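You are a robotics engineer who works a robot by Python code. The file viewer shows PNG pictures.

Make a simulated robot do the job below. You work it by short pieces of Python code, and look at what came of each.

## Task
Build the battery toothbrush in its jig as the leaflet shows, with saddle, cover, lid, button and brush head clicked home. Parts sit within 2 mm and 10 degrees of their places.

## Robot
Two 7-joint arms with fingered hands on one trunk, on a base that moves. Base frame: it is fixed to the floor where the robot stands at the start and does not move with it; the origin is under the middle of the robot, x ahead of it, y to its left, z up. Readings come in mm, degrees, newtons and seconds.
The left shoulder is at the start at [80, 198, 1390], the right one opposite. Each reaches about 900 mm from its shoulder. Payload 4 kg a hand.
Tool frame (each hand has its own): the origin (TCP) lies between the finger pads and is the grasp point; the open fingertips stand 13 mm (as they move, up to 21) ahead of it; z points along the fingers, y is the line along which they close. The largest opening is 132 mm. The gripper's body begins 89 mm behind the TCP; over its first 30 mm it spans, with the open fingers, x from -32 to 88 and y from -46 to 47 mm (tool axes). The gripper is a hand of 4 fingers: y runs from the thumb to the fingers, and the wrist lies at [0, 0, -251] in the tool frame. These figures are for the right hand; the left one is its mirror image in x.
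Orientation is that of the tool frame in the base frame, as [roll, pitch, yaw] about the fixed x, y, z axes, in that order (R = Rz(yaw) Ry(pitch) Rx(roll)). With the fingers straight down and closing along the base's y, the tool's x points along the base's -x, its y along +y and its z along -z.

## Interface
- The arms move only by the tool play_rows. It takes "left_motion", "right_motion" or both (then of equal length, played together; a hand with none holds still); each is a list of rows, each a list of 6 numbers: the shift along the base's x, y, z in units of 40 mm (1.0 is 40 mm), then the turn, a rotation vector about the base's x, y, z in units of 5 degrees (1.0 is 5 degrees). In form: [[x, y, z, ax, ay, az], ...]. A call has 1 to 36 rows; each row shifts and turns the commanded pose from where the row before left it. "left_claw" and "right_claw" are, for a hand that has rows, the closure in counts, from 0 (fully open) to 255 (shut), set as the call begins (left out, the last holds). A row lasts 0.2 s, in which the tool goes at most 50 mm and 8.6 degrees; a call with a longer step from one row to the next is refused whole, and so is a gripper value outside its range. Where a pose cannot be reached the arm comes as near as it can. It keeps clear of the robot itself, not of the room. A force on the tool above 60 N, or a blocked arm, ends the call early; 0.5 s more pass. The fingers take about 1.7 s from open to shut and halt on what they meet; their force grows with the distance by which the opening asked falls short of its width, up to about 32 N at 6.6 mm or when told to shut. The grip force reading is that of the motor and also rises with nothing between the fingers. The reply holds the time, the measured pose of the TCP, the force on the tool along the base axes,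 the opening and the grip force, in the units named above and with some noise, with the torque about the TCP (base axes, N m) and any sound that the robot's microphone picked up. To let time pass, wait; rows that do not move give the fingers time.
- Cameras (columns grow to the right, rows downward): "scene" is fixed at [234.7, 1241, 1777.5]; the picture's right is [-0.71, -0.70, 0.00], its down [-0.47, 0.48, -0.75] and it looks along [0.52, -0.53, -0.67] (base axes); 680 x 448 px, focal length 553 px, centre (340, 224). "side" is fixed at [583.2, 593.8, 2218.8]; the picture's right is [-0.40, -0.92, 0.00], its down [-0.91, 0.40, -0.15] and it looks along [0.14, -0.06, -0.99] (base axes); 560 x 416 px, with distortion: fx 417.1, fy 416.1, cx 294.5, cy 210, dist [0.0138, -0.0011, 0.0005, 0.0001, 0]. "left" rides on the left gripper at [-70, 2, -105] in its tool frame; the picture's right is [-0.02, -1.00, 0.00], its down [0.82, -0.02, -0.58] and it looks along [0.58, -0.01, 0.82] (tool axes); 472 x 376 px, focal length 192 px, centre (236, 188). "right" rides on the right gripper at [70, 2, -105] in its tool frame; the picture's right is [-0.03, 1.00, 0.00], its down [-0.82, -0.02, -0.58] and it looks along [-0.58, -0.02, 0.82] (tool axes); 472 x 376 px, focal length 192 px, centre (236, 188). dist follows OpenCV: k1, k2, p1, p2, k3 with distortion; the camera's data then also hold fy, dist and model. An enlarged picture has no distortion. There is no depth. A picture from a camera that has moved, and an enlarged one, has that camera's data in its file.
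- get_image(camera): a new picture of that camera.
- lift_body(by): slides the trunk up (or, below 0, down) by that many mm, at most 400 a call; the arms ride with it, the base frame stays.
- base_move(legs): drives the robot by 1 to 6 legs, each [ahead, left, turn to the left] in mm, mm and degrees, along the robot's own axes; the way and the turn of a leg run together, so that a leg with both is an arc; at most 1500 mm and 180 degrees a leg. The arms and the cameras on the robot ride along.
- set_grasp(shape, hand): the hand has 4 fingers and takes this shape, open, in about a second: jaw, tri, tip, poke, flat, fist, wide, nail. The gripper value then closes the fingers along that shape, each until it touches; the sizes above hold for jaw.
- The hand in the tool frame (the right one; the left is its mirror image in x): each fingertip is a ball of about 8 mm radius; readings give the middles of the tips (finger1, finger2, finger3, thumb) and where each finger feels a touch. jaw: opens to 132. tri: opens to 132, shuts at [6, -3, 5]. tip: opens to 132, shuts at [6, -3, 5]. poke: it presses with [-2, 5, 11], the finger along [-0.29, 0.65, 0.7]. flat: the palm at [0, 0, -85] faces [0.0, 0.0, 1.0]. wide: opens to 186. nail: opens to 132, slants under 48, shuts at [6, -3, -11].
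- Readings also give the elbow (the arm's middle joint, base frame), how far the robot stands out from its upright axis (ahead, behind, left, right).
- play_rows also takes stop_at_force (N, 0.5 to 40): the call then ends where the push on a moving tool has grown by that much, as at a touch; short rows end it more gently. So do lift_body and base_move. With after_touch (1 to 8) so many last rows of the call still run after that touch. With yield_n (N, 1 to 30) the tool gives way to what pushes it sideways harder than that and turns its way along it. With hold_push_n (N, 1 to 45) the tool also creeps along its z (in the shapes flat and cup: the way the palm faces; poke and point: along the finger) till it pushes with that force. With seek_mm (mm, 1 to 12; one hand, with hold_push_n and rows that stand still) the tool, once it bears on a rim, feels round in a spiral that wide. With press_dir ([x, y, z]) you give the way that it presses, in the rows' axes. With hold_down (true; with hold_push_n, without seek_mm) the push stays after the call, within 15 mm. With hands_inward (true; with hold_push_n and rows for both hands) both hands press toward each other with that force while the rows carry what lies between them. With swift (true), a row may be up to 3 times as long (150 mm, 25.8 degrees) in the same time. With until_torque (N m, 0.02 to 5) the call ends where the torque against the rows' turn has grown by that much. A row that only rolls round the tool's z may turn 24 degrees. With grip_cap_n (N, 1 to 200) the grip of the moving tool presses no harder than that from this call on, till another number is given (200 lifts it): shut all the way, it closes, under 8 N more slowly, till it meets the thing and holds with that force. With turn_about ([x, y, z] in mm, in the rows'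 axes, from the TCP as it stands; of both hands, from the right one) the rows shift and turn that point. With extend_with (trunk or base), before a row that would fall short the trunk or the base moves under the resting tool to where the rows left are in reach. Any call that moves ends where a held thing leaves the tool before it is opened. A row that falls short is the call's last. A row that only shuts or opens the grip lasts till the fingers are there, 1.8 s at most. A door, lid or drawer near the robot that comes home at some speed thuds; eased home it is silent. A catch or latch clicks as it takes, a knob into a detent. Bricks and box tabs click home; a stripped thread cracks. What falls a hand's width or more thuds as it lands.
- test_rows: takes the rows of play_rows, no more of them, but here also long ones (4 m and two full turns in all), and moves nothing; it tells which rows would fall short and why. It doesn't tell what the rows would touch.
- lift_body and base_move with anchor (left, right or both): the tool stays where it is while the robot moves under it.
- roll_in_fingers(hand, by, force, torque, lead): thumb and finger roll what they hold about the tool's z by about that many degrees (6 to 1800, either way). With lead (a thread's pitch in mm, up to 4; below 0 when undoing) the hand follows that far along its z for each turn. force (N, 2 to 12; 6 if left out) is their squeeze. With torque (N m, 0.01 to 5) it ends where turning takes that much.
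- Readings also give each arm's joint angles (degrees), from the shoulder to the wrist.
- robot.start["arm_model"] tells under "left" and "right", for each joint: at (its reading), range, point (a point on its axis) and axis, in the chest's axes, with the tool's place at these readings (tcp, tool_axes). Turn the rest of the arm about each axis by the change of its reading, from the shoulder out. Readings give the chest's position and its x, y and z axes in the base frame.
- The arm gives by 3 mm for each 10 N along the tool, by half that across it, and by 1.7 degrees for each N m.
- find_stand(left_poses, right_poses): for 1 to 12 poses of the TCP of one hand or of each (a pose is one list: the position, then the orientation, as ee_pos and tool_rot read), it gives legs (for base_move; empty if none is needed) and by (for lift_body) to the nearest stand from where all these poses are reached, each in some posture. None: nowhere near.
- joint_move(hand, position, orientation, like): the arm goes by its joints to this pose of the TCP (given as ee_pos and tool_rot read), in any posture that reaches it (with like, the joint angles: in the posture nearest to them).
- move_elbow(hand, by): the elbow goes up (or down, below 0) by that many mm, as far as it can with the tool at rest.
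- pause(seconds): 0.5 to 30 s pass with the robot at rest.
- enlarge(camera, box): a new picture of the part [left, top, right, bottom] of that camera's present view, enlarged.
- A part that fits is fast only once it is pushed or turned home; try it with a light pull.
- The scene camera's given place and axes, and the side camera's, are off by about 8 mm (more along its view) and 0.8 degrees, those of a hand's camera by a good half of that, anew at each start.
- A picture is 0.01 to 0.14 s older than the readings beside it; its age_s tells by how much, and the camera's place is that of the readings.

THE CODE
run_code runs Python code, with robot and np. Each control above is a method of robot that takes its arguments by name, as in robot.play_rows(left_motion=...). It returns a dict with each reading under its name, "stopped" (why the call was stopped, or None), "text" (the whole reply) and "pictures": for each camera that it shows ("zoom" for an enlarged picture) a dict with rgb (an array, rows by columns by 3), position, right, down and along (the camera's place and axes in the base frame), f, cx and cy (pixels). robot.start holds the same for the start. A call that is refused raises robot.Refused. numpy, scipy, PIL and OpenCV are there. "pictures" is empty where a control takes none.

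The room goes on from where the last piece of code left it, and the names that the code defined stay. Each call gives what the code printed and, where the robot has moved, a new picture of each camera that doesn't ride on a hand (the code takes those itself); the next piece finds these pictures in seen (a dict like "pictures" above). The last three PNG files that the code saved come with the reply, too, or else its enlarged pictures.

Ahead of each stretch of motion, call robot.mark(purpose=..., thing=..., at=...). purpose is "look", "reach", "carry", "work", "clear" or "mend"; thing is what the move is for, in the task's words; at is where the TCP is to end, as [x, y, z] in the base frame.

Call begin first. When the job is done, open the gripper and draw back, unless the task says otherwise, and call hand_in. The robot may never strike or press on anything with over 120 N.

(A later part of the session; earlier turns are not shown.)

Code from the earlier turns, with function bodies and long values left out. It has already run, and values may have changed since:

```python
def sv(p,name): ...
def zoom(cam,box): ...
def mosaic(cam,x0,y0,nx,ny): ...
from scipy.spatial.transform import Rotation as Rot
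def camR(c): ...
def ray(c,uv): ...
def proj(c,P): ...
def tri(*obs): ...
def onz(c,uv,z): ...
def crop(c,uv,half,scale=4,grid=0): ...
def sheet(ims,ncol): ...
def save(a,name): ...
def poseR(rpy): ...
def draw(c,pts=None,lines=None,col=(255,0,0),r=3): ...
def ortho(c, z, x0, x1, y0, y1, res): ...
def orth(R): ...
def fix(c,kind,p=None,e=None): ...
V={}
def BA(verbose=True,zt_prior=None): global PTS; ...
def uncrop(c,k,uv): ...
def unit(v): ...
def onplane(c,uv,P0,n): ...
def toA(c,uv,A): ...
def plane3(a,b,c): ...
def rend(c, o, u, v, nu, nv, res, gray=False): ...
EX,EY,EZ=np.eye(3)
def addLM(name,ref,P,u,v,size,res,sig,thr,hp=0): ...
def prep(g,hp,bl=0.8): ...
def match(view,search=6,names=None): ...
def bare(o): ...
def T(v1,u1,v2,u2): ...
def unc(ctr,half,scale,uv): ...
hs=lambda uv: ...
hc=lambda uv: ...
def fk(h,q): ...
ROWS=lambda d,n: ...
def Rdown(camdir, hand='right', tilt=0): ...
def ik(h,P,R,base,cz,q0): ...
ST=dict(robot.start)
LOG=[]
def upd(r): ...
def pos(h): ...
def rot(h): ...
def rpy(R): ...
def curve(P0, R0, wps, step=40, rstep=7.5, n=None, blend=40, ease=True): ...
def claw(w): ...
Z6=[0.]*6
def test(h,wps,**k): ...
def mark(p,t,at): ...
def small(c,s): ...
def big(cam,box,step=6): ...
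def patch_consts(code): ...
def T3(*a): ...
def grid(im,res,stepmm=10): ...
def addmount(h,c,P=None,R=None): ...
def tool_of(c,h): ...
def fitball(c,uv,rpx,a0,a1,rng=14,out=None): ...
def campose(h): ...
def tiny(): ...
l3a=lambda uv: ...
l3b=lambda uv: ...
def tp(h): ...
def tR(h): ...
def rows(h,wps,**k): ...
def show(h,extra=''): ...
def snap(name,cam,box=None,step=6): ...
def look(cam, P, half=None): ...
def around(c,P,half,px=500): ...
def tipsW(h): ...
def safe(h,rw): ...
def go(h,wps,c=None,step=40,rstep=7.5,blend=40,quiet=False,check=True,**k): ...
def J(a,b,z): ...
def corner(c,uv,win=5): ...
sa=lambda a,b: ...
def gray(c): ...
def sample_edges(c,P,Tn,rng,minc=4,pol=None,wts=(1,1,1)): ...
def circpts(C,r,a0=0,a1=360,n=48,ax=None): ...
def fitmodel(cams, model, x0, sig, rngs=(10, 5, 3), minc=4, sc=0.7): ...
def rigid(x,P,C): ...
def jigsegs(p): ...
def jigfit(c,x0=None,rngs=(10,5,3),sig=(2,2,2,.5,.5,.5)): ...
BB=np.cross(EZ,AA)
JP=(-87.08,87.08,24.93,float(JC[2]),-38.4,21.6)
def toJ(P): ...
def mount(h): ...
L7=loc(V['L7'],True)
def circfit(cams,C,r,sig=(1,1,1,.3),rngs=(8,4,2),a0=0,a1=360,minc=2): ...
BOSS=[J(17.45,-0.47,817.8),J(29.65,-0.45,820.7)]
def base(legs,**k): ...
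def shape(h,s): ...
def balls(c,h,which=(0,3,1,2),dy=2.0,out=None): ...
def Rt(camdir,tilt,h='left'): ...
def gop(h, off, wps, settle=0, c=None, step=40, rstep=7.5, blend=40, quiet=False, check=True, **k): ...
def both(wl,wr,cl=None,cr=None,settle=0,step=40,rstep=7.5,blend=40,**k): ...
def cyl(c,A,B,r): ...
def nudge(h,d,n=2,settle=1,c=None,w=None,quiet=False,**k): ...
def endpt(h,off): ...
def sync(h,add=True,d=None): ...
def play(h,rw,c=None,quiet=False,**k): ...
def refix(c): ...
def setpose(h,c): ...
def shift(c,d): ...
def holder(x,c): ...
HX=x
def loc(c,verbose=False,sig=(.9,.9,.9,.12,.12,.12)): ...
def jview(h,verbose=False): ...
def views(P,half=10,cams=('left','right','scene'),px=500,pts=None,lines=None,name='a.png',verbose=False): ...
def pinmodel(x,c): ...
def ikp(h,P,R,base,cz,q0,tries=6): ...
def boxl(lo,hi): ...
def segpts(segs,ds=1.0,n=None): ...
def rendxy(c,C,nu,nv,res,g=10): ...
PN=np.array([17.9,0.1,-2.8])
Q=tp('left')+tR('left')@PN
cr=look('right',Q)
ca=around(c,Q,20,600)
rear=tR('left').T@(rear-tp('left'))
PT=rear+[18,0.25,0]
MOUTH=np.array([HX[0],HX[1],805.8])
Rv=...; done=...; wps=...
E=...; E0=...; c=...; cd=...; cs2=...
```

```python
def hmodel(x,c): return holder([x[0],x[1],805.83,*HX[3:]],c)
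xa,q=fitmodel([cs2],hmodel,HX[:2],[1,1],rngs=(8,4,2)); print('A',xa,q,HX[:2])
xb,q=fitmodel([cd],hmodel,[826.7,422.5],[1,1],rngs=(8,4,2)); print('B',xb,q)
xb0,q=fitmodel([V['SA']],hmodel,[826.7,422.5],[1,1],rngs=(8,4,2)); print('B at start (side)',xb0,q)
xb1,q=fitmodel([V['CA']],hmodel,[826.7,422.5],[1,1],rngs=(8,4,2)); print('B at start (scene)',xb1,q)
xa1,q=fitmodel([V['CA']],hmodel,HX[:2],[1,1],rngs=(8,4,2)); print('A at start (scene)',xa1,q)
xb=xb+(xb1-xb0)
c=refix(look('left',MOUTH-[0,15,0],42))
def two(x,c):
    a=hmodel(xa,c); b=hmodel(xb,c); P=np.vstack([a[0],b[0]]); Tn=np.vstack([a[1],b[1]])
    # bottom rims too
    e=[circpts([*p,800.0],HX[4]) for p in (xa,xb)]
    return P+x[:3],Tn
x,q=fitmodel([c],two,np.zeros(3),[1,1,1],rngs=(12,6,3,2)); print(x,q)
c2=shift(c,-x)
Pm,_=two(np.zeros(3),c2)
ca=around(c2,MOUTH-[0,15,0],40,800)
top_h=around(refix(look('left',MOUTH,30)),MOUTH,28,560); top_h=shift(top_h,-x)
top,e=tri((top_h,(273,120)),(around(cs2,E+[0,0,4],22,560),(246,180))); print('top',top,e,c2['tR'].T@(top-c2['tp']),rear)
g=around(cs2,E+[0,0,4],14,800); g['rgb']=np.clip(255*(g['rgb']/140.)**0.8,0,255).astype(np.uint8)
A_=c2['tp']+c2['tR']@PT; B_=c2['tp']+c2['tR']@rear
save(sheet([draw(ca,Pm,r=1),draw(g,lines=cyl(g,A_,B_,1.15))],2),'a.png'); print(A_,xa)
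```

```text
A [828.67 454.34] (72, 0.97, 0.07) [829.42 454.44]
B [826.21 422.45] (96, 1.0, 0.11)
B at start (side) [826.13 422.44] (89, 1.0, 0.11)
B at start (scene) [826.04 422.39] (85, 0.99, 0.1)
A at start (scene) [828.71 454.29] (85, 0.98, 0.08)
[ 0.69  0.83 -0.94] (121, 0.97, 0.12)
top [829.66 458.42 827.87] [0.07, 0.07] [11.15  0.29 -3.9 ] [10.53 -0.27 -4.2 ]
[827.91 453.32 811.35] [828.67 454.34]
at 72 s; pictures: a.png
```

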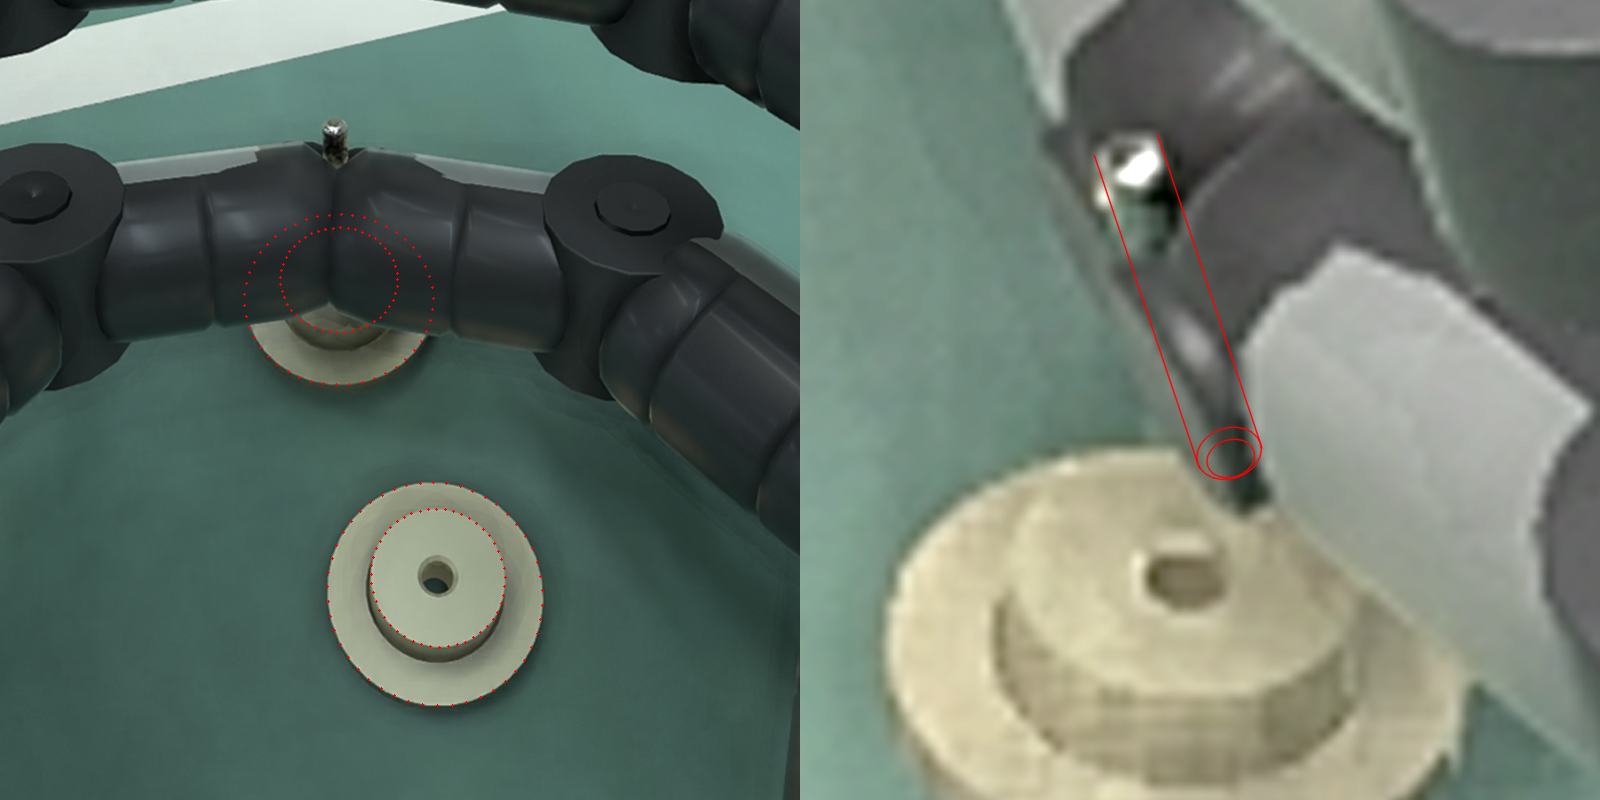

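```python
PT=np.array([29.0,0.3,-4.15]); MOUTH=np.array([*xa,805.83]); FR=unit(tR('left')[:,2]*[1,1,0])
def hloc():
    c=refix(look('left',MOUTH-[0,15,0],42))
    x,q=fitmodel([c],two,np.zeros(3),[1,1,1],rngs=(12,6,3,2)); c=shift(c,-x); setpose('left',c)
    d=c['tp']+c['tR']@PT-MOUTH; print('fit',x,q,'tip: front %.2f side %.2f up %.2f'%(d@FR,d@np.cross(EZ,FR),d[2])); return c,d
setpose('left',c2)
nudge('left',MOUTH+0.5*FR+[0,0,0.8]-(tp('left')+tR('left')@PT),3,2)
c,d=hloc()
cs2=look('scene',MOUTH); g=around(cs2,MOUTH+[0,0,6],14,500); g['rgb']=np.clip(255*(g['rgb']/140.)**0.8,0,255).astype(np.uint8)
save(sheet([around(c,MOUTH+[0,0,8],20,500),g],2),'a.png')
```

```text
l t 72.8 P [833.91 466.5  832.9 ] rpy [ 179.93   72.92 -112.16] F [0.2, 0.9, -0.2] T [0.02, 0.0, 0.01] w 0.0 g 5.3 stop: None 
   > left_mean force: [0.18, 0.48, 0.03]
   > left_touch: [-, -, [17.9, 0.1, -4.1], -]
fit [-0.38  0.3  -0.08] (117, 1.0, 0.13) tip: front 0.62 side -0.43 up 0.65
at 73 s; pictures: scene, side, a.png
```

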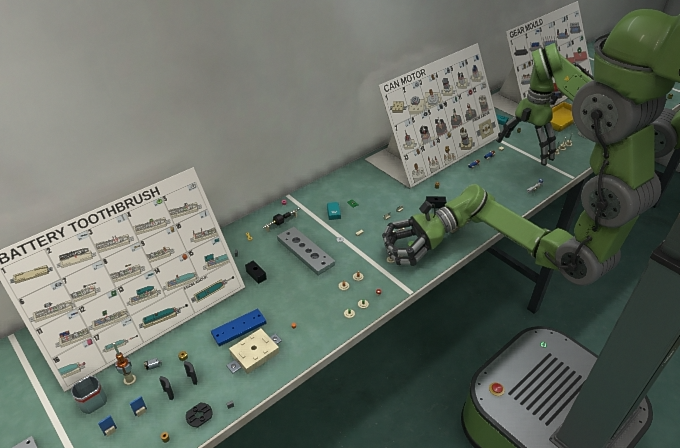

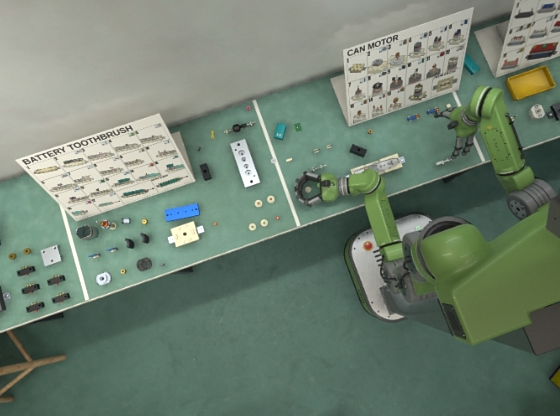

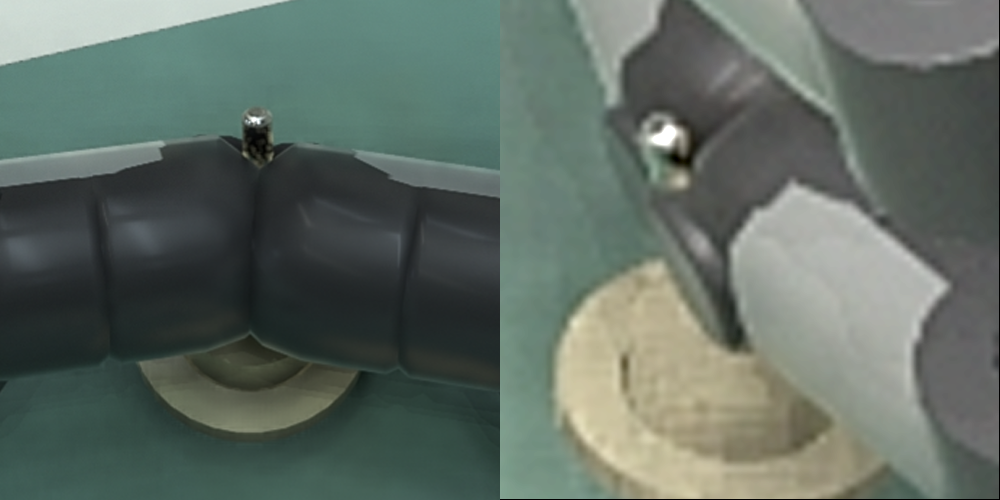

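```python
SD=np.cross(EZ,FR)
nudge('left',0.4*SD-0.8*FR-[0,0,2.4],3,3,stop_at_force=2.5)
def pinview():
    c,d=hloc()
    cs2=look('scene',MOUTH); g=around(cs2,MOUTH+[0,0,6],14,500); g['rgb']=np.clip(255*(g['rgb']/140.)**0.8,0,255).astype(np.uint8)
    t=c['tp']+c['tR']@[11.15,0.29,-3.9]
    save(sheet([draw(around(c,MOUTH+[0,0,8],20,500),[t],r=5),draw(g,[t,MOUTH],r=5)],2),'a.png')
pinview()
```

```text
l t 74.2 P [833.65 465.68 830.57] rpy [ 179.48   72.96 -112.59] F [-0.2, -0.5, 1.1] T [-0.02, 0.01, 0.02] w 0.0 g 5.0 stop: None 
   > left_mean force: [-0.48, 0.01, 0.19]
   > left_touch: [-, -, [17.6, -0.1, -4.8], -]
fit [ 0.08  0.49 -0.29] (112, 1.0, 0.11) tip: front -0.56 side -0.08 up -1.47
at 74 s; pictures: scene, side, a.png
```

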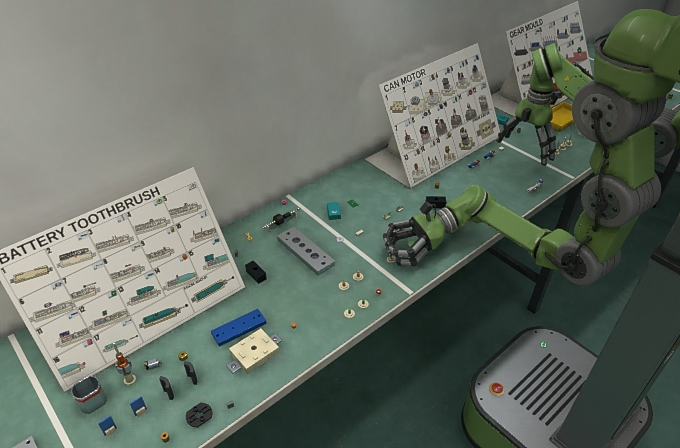

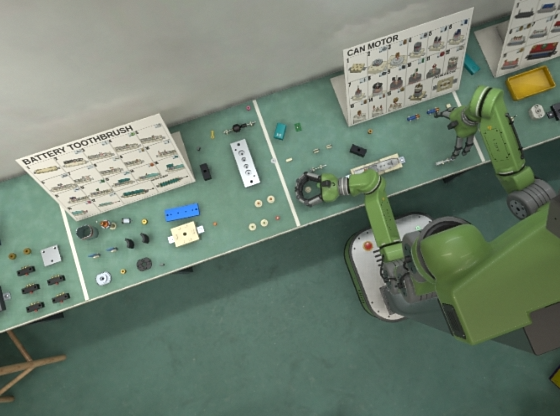

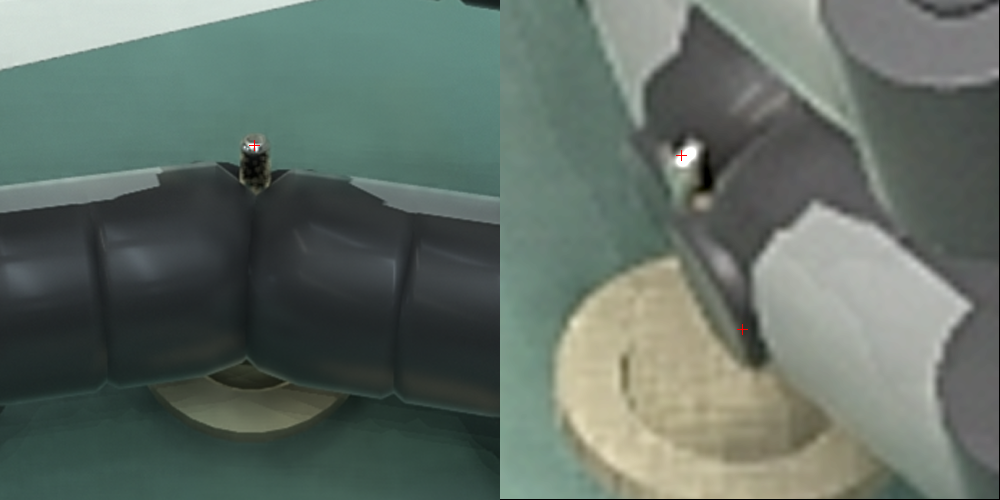

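```python
nudge('left',-1.1*FR-[0,0,1.9],3,3,stop_at_force=3)
pinview()
```

```text
l t 75.6 P [833.23 464.66 828.94] rpy [ 179.53   72.99 -112.61] F [-0.3, 1.5, 0.3] T [0.02, -0.02, -0.01] w 0.0 g 5.1 stop: None 
   > left_mean force: [-0.53, 1.06, 0.75]
fit [-0.43 -0.09  0.12] (108, 1.0, 0.09) tip: front -0.92 side -0.32 up -3.53
at 76 s; pictures: scene, side, a.png
```

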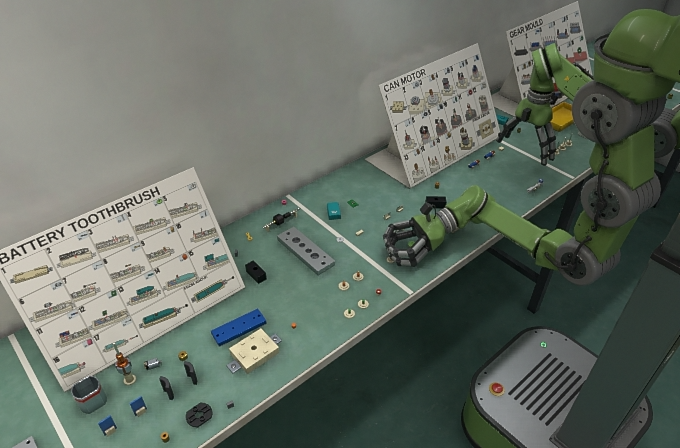

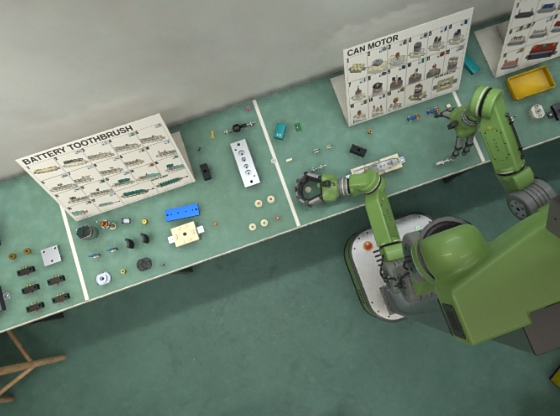

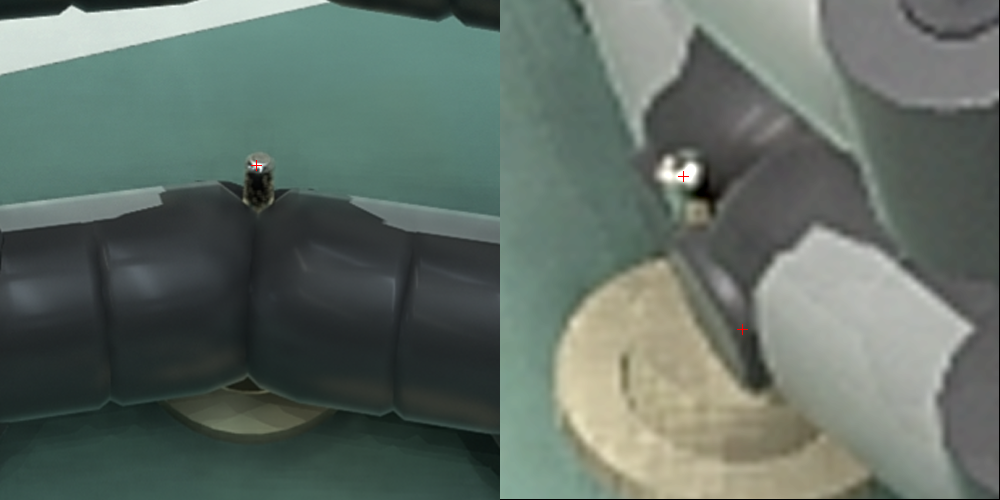

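```python
play('left',[Z6]*2,c=claw(11))
pinview()
```

```text
l t 76.8 P [833.55 465.06 828.82] rpy [ 179.63   72.95 -112.51] F [0.2, -0.4, -0.1] T [-0.01, -0.02, 0.03] w 10.1 g 0.1 stop: None 
   > left_mean force: [-0.01, 0.59, 0.37]
fit [0.12 0.43 0.06] (157, 0.94, 0.2) tip: front -1.14 side -0.18 up -3.58
at 77 s; pictures: scene, side, a.png
```

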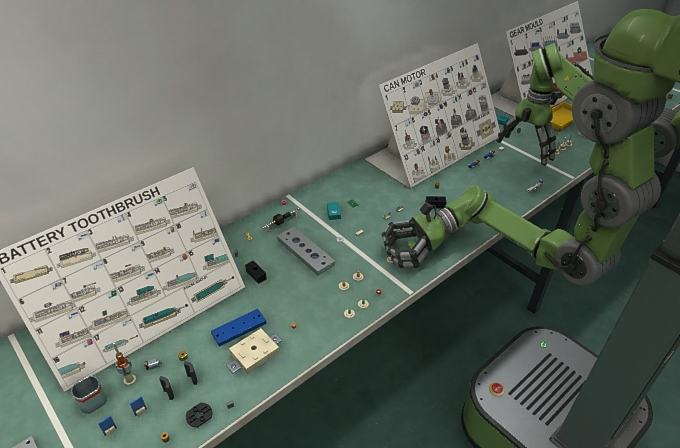

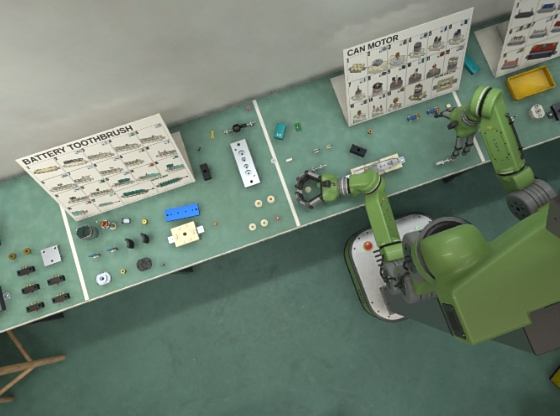

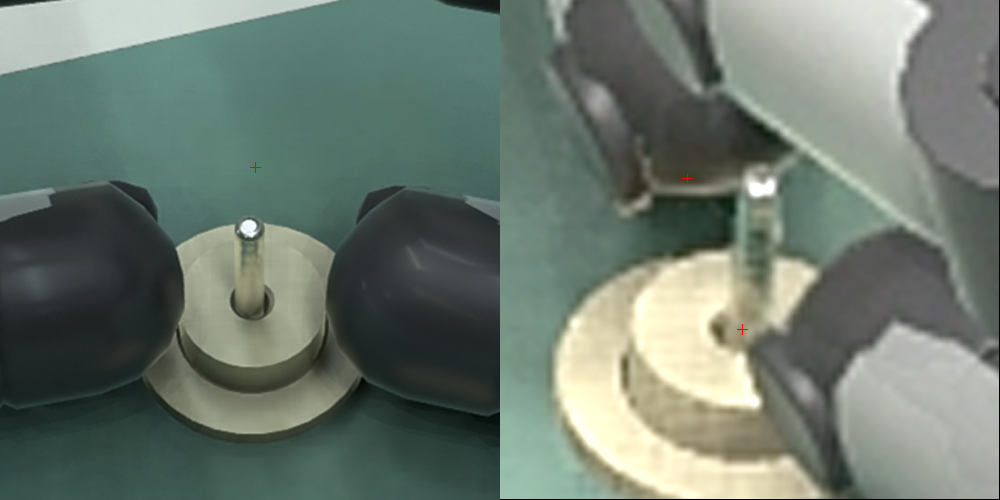

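```python
mark('mend','pin 2',MOUTH+[0,0,20])
E=tp('left')+tR('left')@PT
gop('left',PT,[(E+[0,0,30],None),(MOUTH+[0,0,55],Rt(88,-50)),(MOUTH+[0,-30,75],Rt(100,-15)),(MOUTH+[0,-45,75],Rt(100,15))],step=22,rstep=7,blend=14)
shape('left','tip')
PP=np.array([-17.7,0.3,5.2]); Rp=Rt(100,15)
gop('left',PP,[(MOUTH+[0,0,50],Rp),(MOUTH+[0,0,17],Rp)],step=6,blend=10,settle=4,c=claw(10))
print(ST['left_fingertips'])
c=refix(look('left',MOUTH-[0,15,0],42))
x,q=fitmodel([c],two,np.zeros(3),[1,1,1],rngs=(12,6,3,2)); c=shift(c,-x); setpose('left',c); print(x,q)
b=balls(c,'left',which=(0,3),dy=0)
Q=tp('left')+tR('left')@PP; print(Q-MOUTH)
save(draw(around(c,MOUTH+[0,0,12],16,600),[MOUTH,MOUTH+[0,0,12.2],Q],r=5),'a.png')
```

```text
l t 80.6 P [824.77 436.52 869.51] rpy [179.92 -14.86 -80.12] F [1.3, 0.0, 0.1] T [-0.02, 0.0, 0.0] w 10.3 g 0.0 stop: None pt [829.1  409.9  880.96]
tip [[-18.4, 71.9, 4.8], [18.2, 71.7, 6.0], [17.7, -72.0, 5.5], [-19.5, -73.1, 4.7]] 123.9 None
l t 84.5 P [831.01 438.11 831.54] rpy [-179.85  -15.2   -80.06] F [0.9, 0.2, 0.2] T [0.02, 0.02, 0.03] w 8.4 g 0.2 stop: None pt [828.02 453.54 821.88]
   > left_mean force: [0.35, 0.03, -0.16]
[[-18.1, 10.5, 4.8], [17.8, 11.5, 5.2], [18.4, -10.3, 4.7], [-18.0, -13.0, 4.6]]
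[-0.11 -0.12  0.04] (142, 0.95, 0.24)
0 ball [-17.9   11.53   4.68] r 7.85 e 0.68 reading [-18.1, 10.5, 4.8]
3 ball [-17.9  -12.93   5.22] r 8.03 e 1.21 reading [-18.0, -13.0, 4.6]
[-0.55 -0.68 16.  ]
at 84 s; pictures: scene, side, a.png
```

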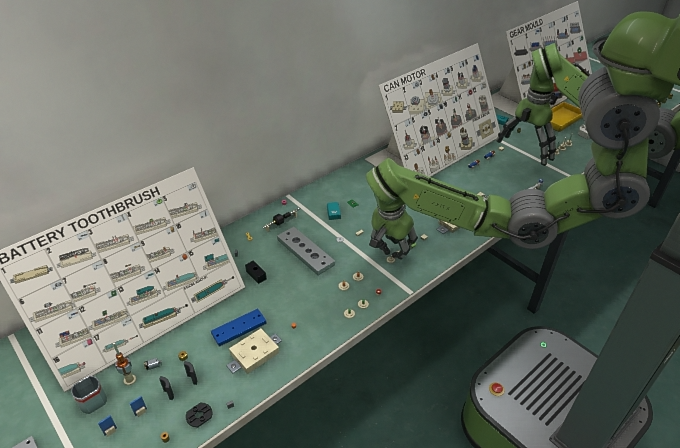

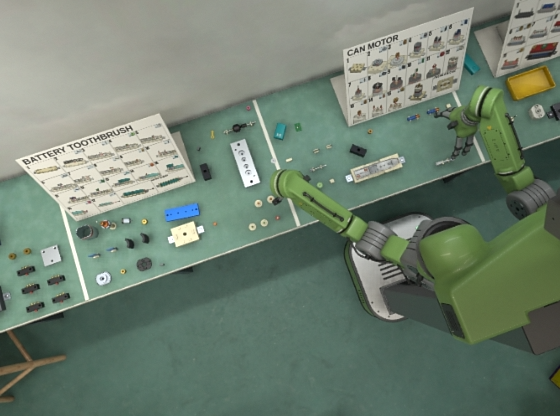

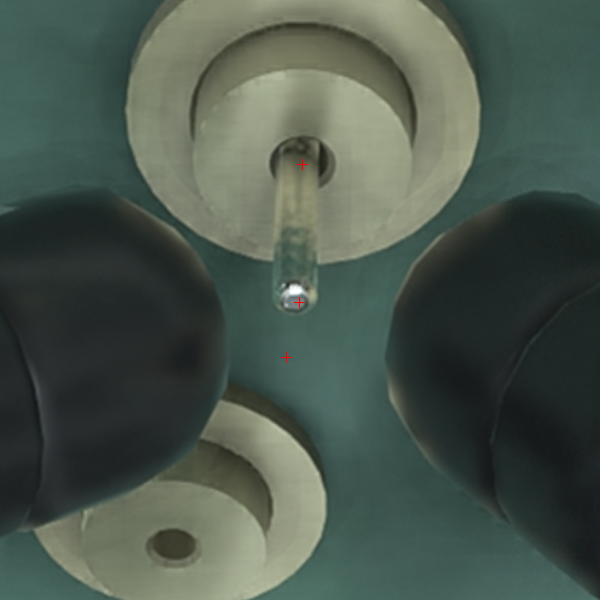

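```python
PP=np.array([-17.7,0.0,5.0]); G=np.array([*xa,815.0])+0.25*tR('left')[:,1]
gop('left',PP,[(G,None)],step=4,settle=2,check=False,quiet=True)
def chk():
    c=refix(look('left',MOUTH-[0,15,0],42))
    x,q=fitmodel([c],two,np.zeros(3),[1,1,1],rngs=(12,6,3,2)); c=shift(c,-x); setpose('left',c)
    Q=tp('left')+tR('left')@PP; X=unit(tR('left')[:,0]*[1,1,0]); print(x,q,'pin rel. pinch: x %.2f y %.2f z %.2f'%((G-Q)@X,(G-Q)@tR('left')[:,1],(G-Q)[2])); return c,G-Q,X
c,d,X=chk()
if abs(d@X)>0.35:
    nudge('left',d*[1,1,0],1,2,quiet=True); c,d,X=chk()
if abs(d@X)<0.45:
    play('left',[Z6]*3,c=255,grip_cap_n=4); print(ST['left_fingertips'])
    PG=dict(tp=tp('left'),tR=tR('left')); PB=tR('left').T@(np.array([G[0],G[1],800.05])-tp('left')); print(PB)
c=refix(look('left',G,16)); save(around(c,G,16,500),'a.png')
```

```text
[ 0.32 -0.1   0.33] (144, 0.94, 0.39) pin rel. pinch: x 0.09 y -0.57 z 0.39
l t 86.7 P [830.54 438.63 824.23] rpy [-179.89  -15.23  -80.12] F [0.7, 0.1, 0.7] T [0.01, -0.03, -0.01] w 0.0 g 4.2 stop: None 
   > left_mean force: [0.19, 0.07, 0.11]
   > left_touch: [[-18.2, 1.1, 4.8], -, -, [-18.3, -1.3, 6.4]]
[[-17.4, 7.3, 6.6], [17.5, 4.8, 5.1], [17.8, -6.2, 5.2], [-18.8, -6.5, 5.7]]
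[-21.6   -0.56  19.18]
at 87 s; pictures: scene, side, a.png
```

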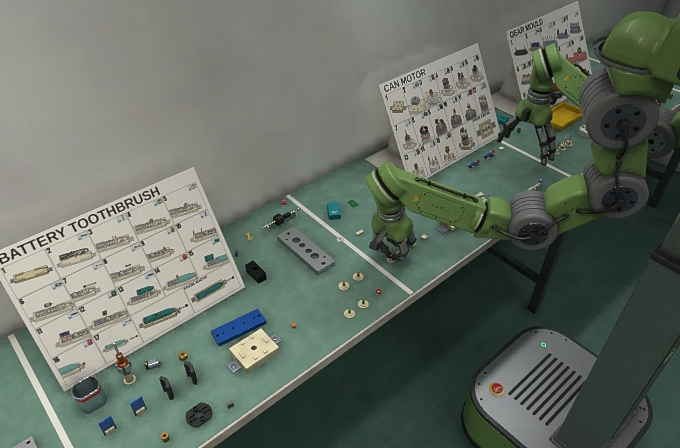

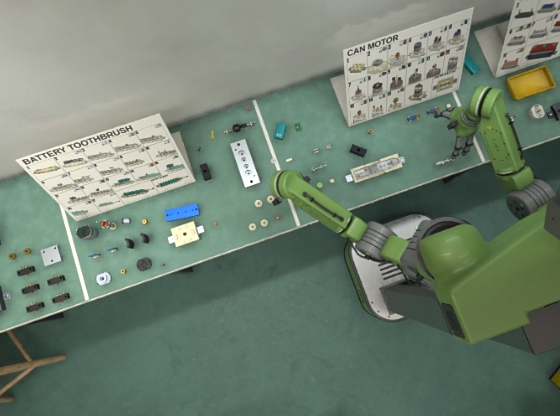

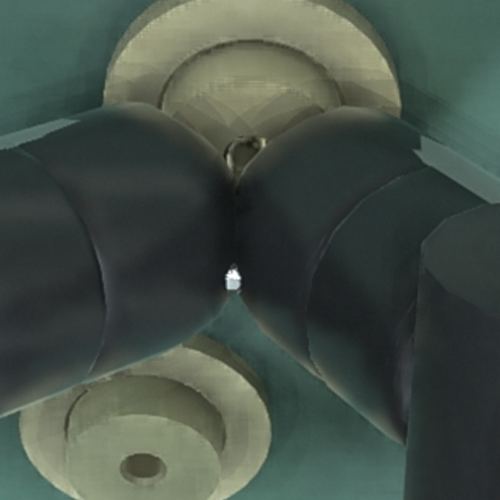

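```python
# wall ends of the jig and the housing's outline, measured in the earlier left view
def wallends(x,c): return segpts([(J(x[0],s*18,JP[3]),J(x[0],s*24,JP[3])) for s in(1,-1)]+[(J(x[1],s*18,JP[3]),J(x[1],s*24,JP[3])) for s in(1,-1)],n=6)
x,q=fitmodel([L7],wallends,[-38.4,21.6],[1,1],rngs=(5,3,2)); print(x,q); WE=x
_js=jigsegs
def jigsegs(p):
    s_=_js(p); z=p[3]
    for a in WE:
        for s in(1,-1): s_+=[(J(a,s*18,z),J(a,s*24,z))]*2
    return s_
def HP(x,a,b,z): 
    t=np.radians(x[2]); return J(x[0]+a*np.cos(t)-b*np.sin(t),x[1]+a*np.sin(t)+b*np.cos(t),z)
def housout(x,c):
    w,ar,ak,an,wn,z=x[3:9]
    return segpts([(HP(x,ar+2,s*w,z),HP(x,-48,s*w,z)) for s in(1,-1)]+[(HP(x,-38,s*w,z),HP(x,ak-2,s*w,z)) for s in(1,-1)]+[(HP(x,ak+2,s*(w+(wn-w)*2/(an-ak)),z),HP(x,an-2,s*(wn-(wn-w)*2/(an-ak)),z)) for s in(1,-1)]+[(HP(x,ar,-14,z),HP(x,ar,14,z))],n=25)
x,q=fitmodel([L7],housout,[0,-0.45,0,16.4,-78.7,51.5,80.6,9,822.2],[1e-3,.5,.3,.3,1,2,1e-3,1,1e-3],rngs=(5,3,2)); print(x,q); HOUS0=x
mark('carry','pin 2',BOSS[1]+[0,0,15])
nudge('left',(0,0,10),4,0)
if 'left_touch' in LOG[-1]:
    E=tp('left')+tR('left')@PB; Rp=Rot.from_euler('z',-40,degrees=True).as_matrix()@tR('left')
    gop('left',PB,[(E+[0,0,38],None),(BOSS[1]+[0,0,30],Rp),(BOSS[1]+0.8*BB+[0,0,3],Rp)],step=26,blend=14,settle=2)
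    W=views(BOSS[1]+[0,0,2],8,pts=lambda:[tp('left')+tR('left')@PB,BOSS[1]],verbose=True)
    print(tp('left')+tR('left')@PB-BOSS[1])
```

```text
[-38.27  21.91] (23, 0.78, 0.37)
[  0.    -0.52  -0.19  16.6  -78.48  51.52  80.6    8.58 822.2 ] (129, 0.76, 0.46)
l t 87.8 P [830.63 438.9  833.96] rpy [-179.94  -15.1   -80.15] F [0.9, 0.1, 0.6] T [0.0, 0.01, -0.01] w 0.0 g 4.8 stop: None 
   > left_touch: [[-18.6, 2.1, 6.1], -, -, [-18.0, -0.2, 5.8]]
l t 91.5 P [784.42 134.98 848.05] rpy [-179.93  -15.02 -120.  ] F [-0.2, -0.2, 0.1] T [0.01, 0.02, 0.04] w 0.0 g 4.1 stop: None pt [792.87 148.44 823.93]
   > left_mean force: [0.43, 0.02, 0.01]
loc left [-0.73  0.57 -0.85 -0.08 -0.02  0.06] (127, 0.78, 0.23)
loc right [ 0.26  0.43  2.63 -0.29 -0.02  0.06] (181, 0.96, 0.11)
[ 1.19 -0.45  4.  ]
at 92 s; pictures: scene, side, a.png
```

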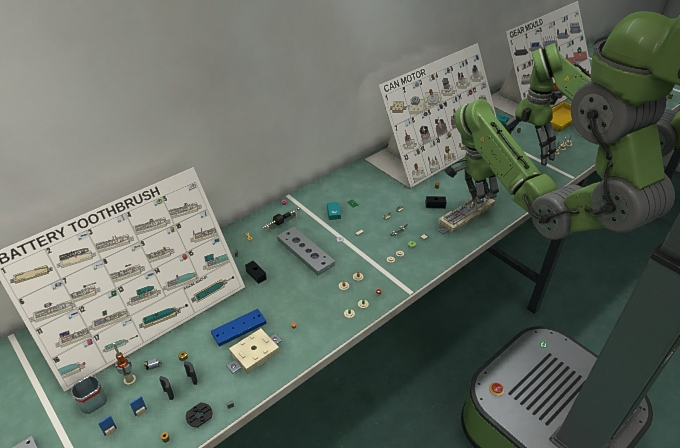

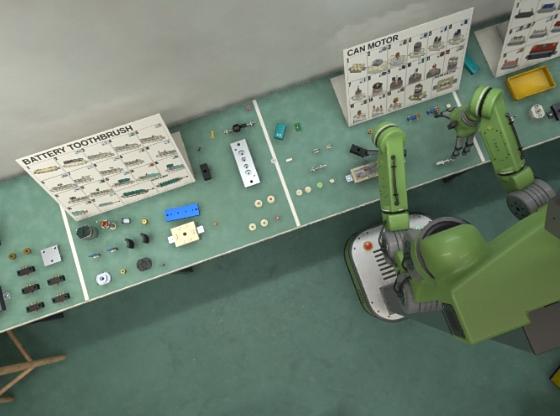

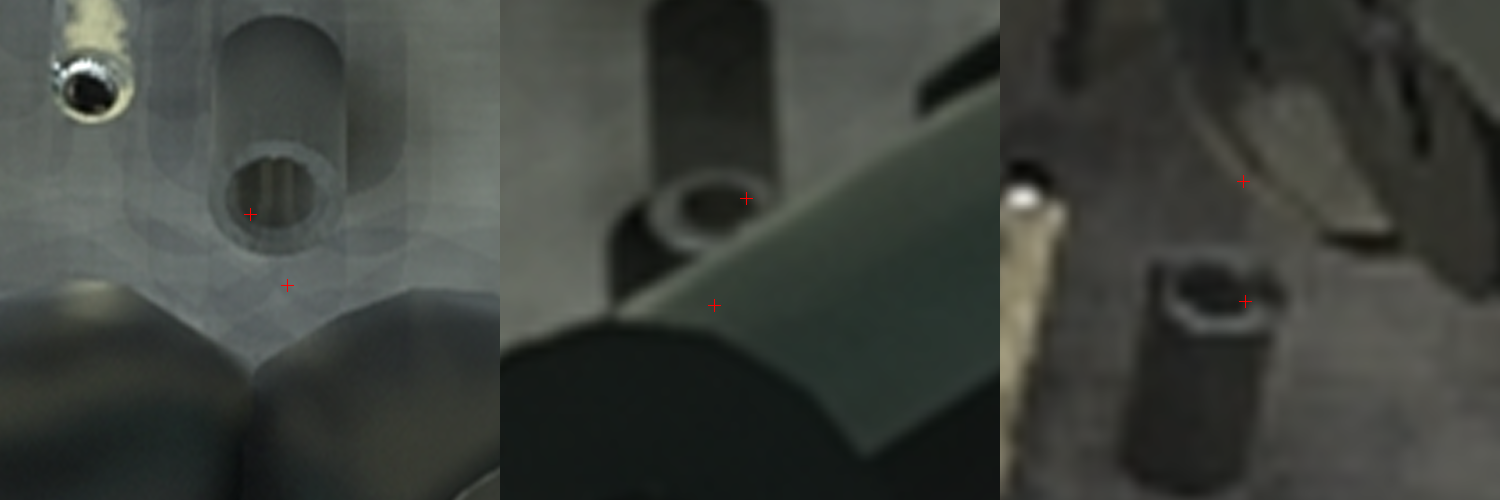

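```python
cs=look('scene',np.array([820,360,805.]),170); cd=look('side',np.array([820,360,805.]),170)
save(sheet([around(cs,np.array([822,370,805.]),(160,110),900),around(cd,np.array([822,370,805.]),(160,110),900)],2),'a.png')
Q=tp('left')+tR('left')@PP
save(sheet([around(refix(look('left',Q,25)),Q,25,600),around(look('right',Q),Q,35,600),around(look('scene',Q),Q,35,600)],3),'b.png')
print(ST['text'][:600])
```

```text
time: 91.5
left_ee_pos: [784.2, 134.9, 847.7]
left_tool_rot: [180.0, -15.1, -120.0]
left_ft_force: [-0.2, -0.2, 0.1]
left_mean force: [0.43, 0.02, 0.01]
left_ft_torque: [0.01, 0.02, 0.04]
left_width: 0.0
left_grip_force: 4.1
left_shape: tip
left_fingertips: [[-18.1, 4.8, 5.6], [17.5, 4.8, 5.1], [17.8, -6.2, 5.2], [-19.5, -5.1, 4.4]]
left_joint angles: [-12.1, -32.8, 65.9, 75.7, 73.7, -145.2, -129.8]
left_elbow: [529.2, 276.5, 1027.4]
right_ee_pos: [785.8, -69.4, 903.7]
right_tool_rot: [-179.9, 0.0, -94.8]
right_ft_force: [-0.5, -0.3, -0.9]
right_mean force: [-0.11, -0.23, 0.11]
right_ft_torque
at 92 s; pictures: a.png, b.png
```

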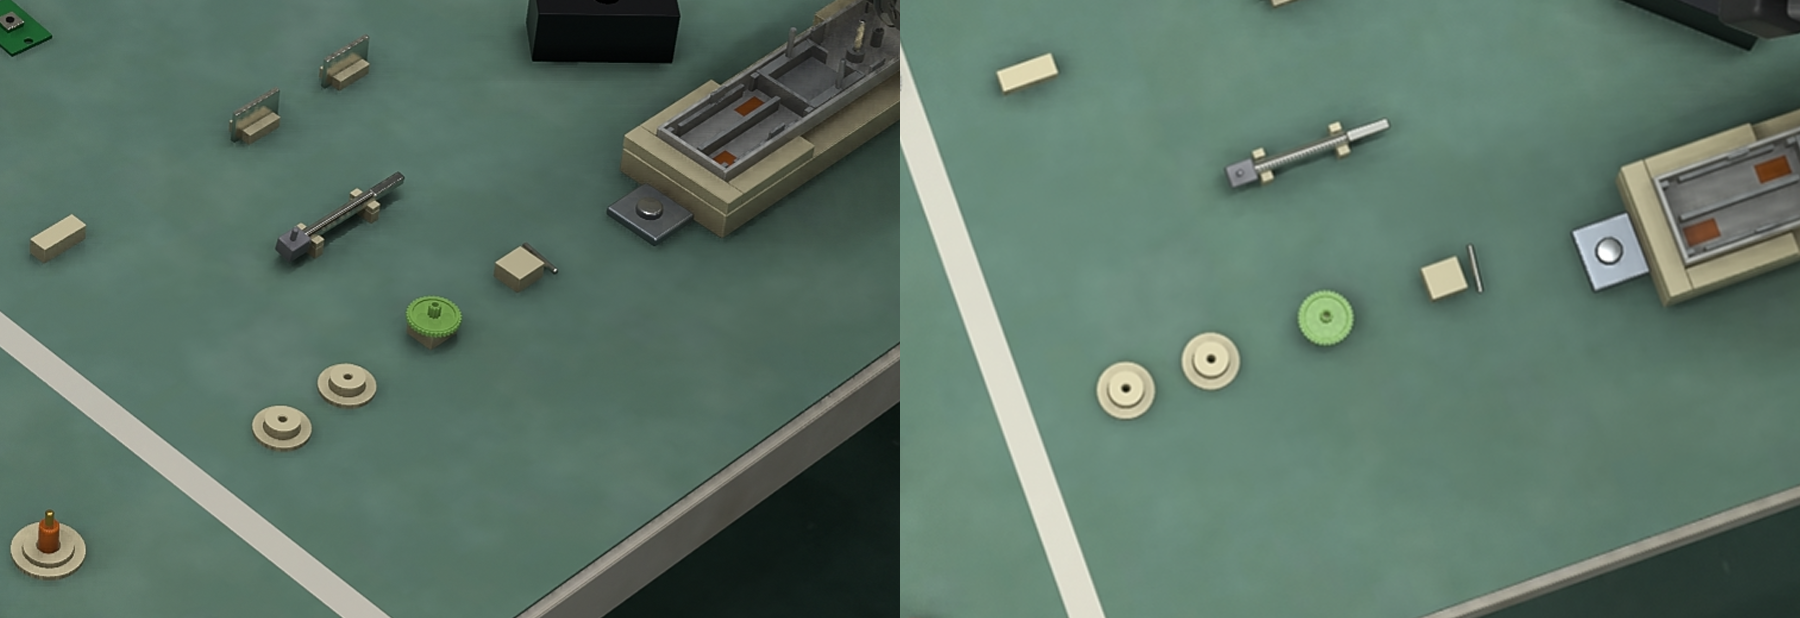

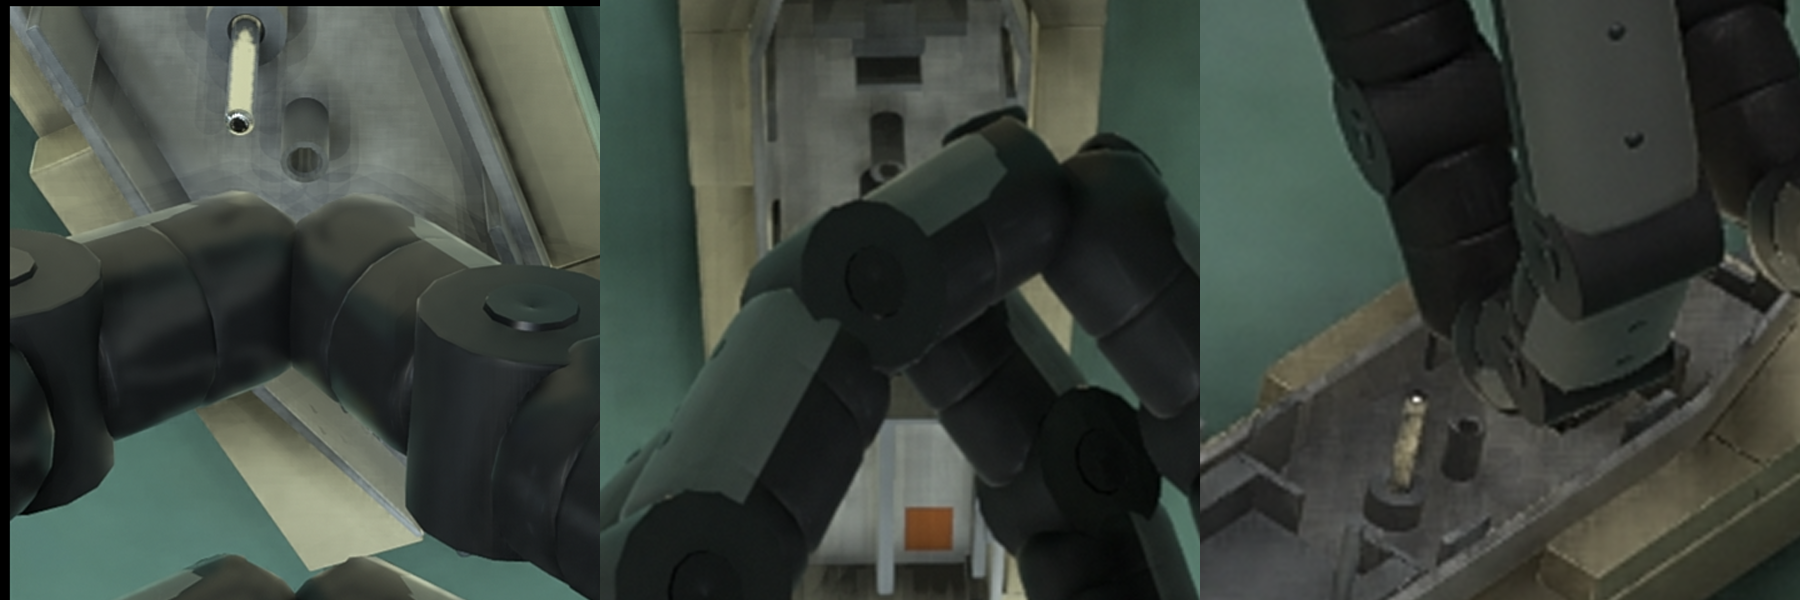

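```python
C0=np.array([818,328,801.15])
save(sheet([rendxy(cd,C0,451,451,0.1,5),rendxy(cs,C0,451,451,0.1,5),rendxy(cd,[818,328,808],451,451,0.1,5)],3),'a.png')
ql=np.array([-5.7,-23,14.3,94.9,-45.7,-92.8,-152.1]); PT=np.array([32,0,-4.2]); B2=BOSS[1]+0.8*BB-[0,0,2.5]
for bs,cz in [((403,97,-4.5),1290),((400,-20,-4.5),1290),((380,-120,-4.5),1290),((366,-210,-4.5),1290)]:
    print(bs,cz)
    for cd_,tl in [(85,-80),(65,-80),(45,-80)]:
        R=Rt(cd_,tl); q,e,zz=ikp('left',B2-R@PT,R,bs,cz,ql,1); pts=fk('left',q)[2]; print('  ',cd_,tl,q.round(0),round(e,1),zz[2:6].round(0),pts[3:6,:2].round(0).tolist())
```

```text
(403, 97, -4.5) 1290
   85 -80 [ -49.    9.   50.    4.   19. -162.  -64.] 36.6 [1125. 1069.  993.  899.] [[201.0, 52.0], [247.0, -2.0], [367.0, -142.0]]
   65 -80 [ -57.   -5.   58.   13.    9. -162.  -74.] 0.0 [1123. 1050.  977.  893.] [[154.0, 79.0], [195.0, 16.0], [298.0, -142.0]]
   45 -80 [ -63.   -6.   12.   79.  -19. -145. -112.] 0.0 [1124.  960.  914.  893.] [[92.0, 167.0], [134.0, 84.0], [227.0, -101.0]]
(400, -20, -4.5) 1290
   85 -80 [ -39.  -12.   69.    6.   12. -162.  -70.] 0.0 [1126. 1064.  987.  893.] [[174.0, 119.0], [229.0, 75.0], [373.0, -41.0]]
   65 -80 [ -46.  -11.   13.   82.  -14. -151. -107.] 0.0 [1126.  959.  913.  893.] [[83.0, 190.0], [148.0, 123.0], [292.0, -26.0]]
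   45 -80 [ -52.  -24.   12.   95.  -35. -124. -128.] 0.0 [1137.  966.  918.  893.] [[35.0, 250.0], [93.0, 178.0], [221.0, 16.0]]
(380, -120, -4.5) 1290
   85 -80 [ -24.   -6.   12.   78.  -18. -146. -111.] 0.0 [1123.  960.  914.  893.] [[111.0, 182.0], [196.0, 144.0], [385.0, 61.0]]
   65 -80 [ -28.  -20.   12.   91.  -39. -119. -132.] 0.0 [1132.  961.  915.  893.] [[40.0, 217.0], [122.0, 173.0], [304.0, 76.0]]
   45 -80 [ -27.  -33.   12.  102.  -56.  -89. -146.] 0.0 [1150.  980.  928.  893.] [[-30.0, 251.0], [50.0, 210.0], [233.0, 118.0]]
(366, -210, -4.5) 1290
   85 -80 [  -8.   -9.   12.   82.  -39. -119. -133.] 0.0 [1125.  958.  913.  893.] [[95.0, 194.0], [188.0, 181.0], [392.0, 151.0]]
   65 -80 [  -7.  -24.   13.   94.  -55.  -91. -149.] 0.0 [1136.  965.  917.  893.] [[15.0, 205.0], [106.0, 193.0], [311.0, 166.0]]
   45 -80 [   4.  -35.   11.  103.  -73.  -52. -161.] 0.0 [1152.  984.  931.  893.] [[-53.0, 187.0], [36.0, 193.0], [240.0, 208.0]]
at 92 s; pictures: a.png
```

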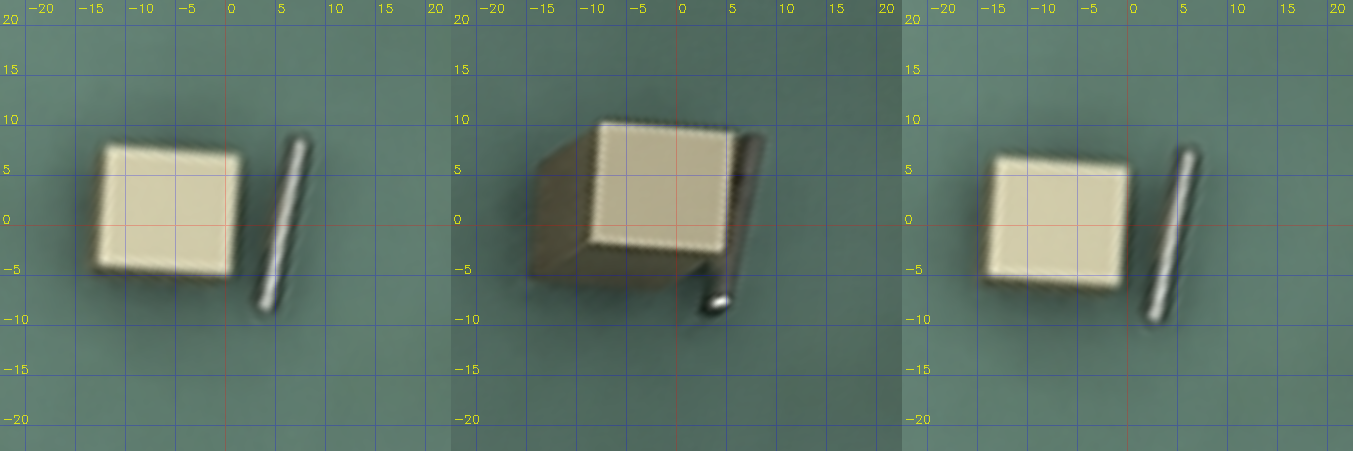

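```python
pe0=np.array([826.9,320.5,800]); pe1=np.array([809.3,324.1,800]); pm=(pe0+pe1)/2
Rn=Rdown(85,'left'); G=np.array([817.8,319.5,800.])
mark('mend','pin 2',G-Rn@PN)
gop('left',PN,[(tp('left')+tR('left')@PN+[0,0,22],None),(G+[0,0,62],Rn)],step=36,blend=20,quiet=True)
shape('left','nail')
gop('left',PN,[(G+[0,0,26],Rn)],step=6,c=claw(21),settle=5)
print(ST['left_fingertips'])
c=refix(look('left',G+[0,18,0],45)); cs2=look('scene',G+[0,18,0],50)
def foot(h,z=800):
    # outline of the four distal fingers, dropped to height z
    L=[]
    for t in ST[h+'_fingertips']:
        x=17.9*np.sign(t[0]); s=np.sign(t[1]); y=t[1]
        L.append([(tp(h)+tR(h)@np.array(p))*[1,1,0]+[0,0,z] for p in [(x-8,y+30*s,0),(x-8,y,0),(x-4,y-5.3*s,0),(x+4,y-5.3*s,0),(x+8,y,0),(x+8,y+30*s,0)]])
    return L
save(sheet([draw(around(c,G+[0,18,5],42,700),lines=foot('left',803)),draw(around(cd,G+[0,18,5],50,700),lines=foot('left',806))],2),'a.png')
```

```text
nail [[-17.7, 71.5, 6.5], [17.9, 71.0, 6.9], [18.2, -71.3, 7.1], [-19.0, -71.7, 6.3]] 124.7 None
l t 97.3 P [819.19 337.18 823.68] rpy [-179.81   -0.29  -94.84] F [0.3, -0.1, 0.1] T [-0.03, 0.0, 0.03] w 20.4 g 0.1 stop: None pt [817.57 319.37 826.57]
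   > left_mean force: [0.27, -0.1, -0.06]
[[-18.3, 17.6, -10.7], [17.8, 18.3, -10.9], [17.8, -17.9, -11.2], [-17.3, -18.9, -10.2]]
at 97 s; pictures: scene, side, a.png
```

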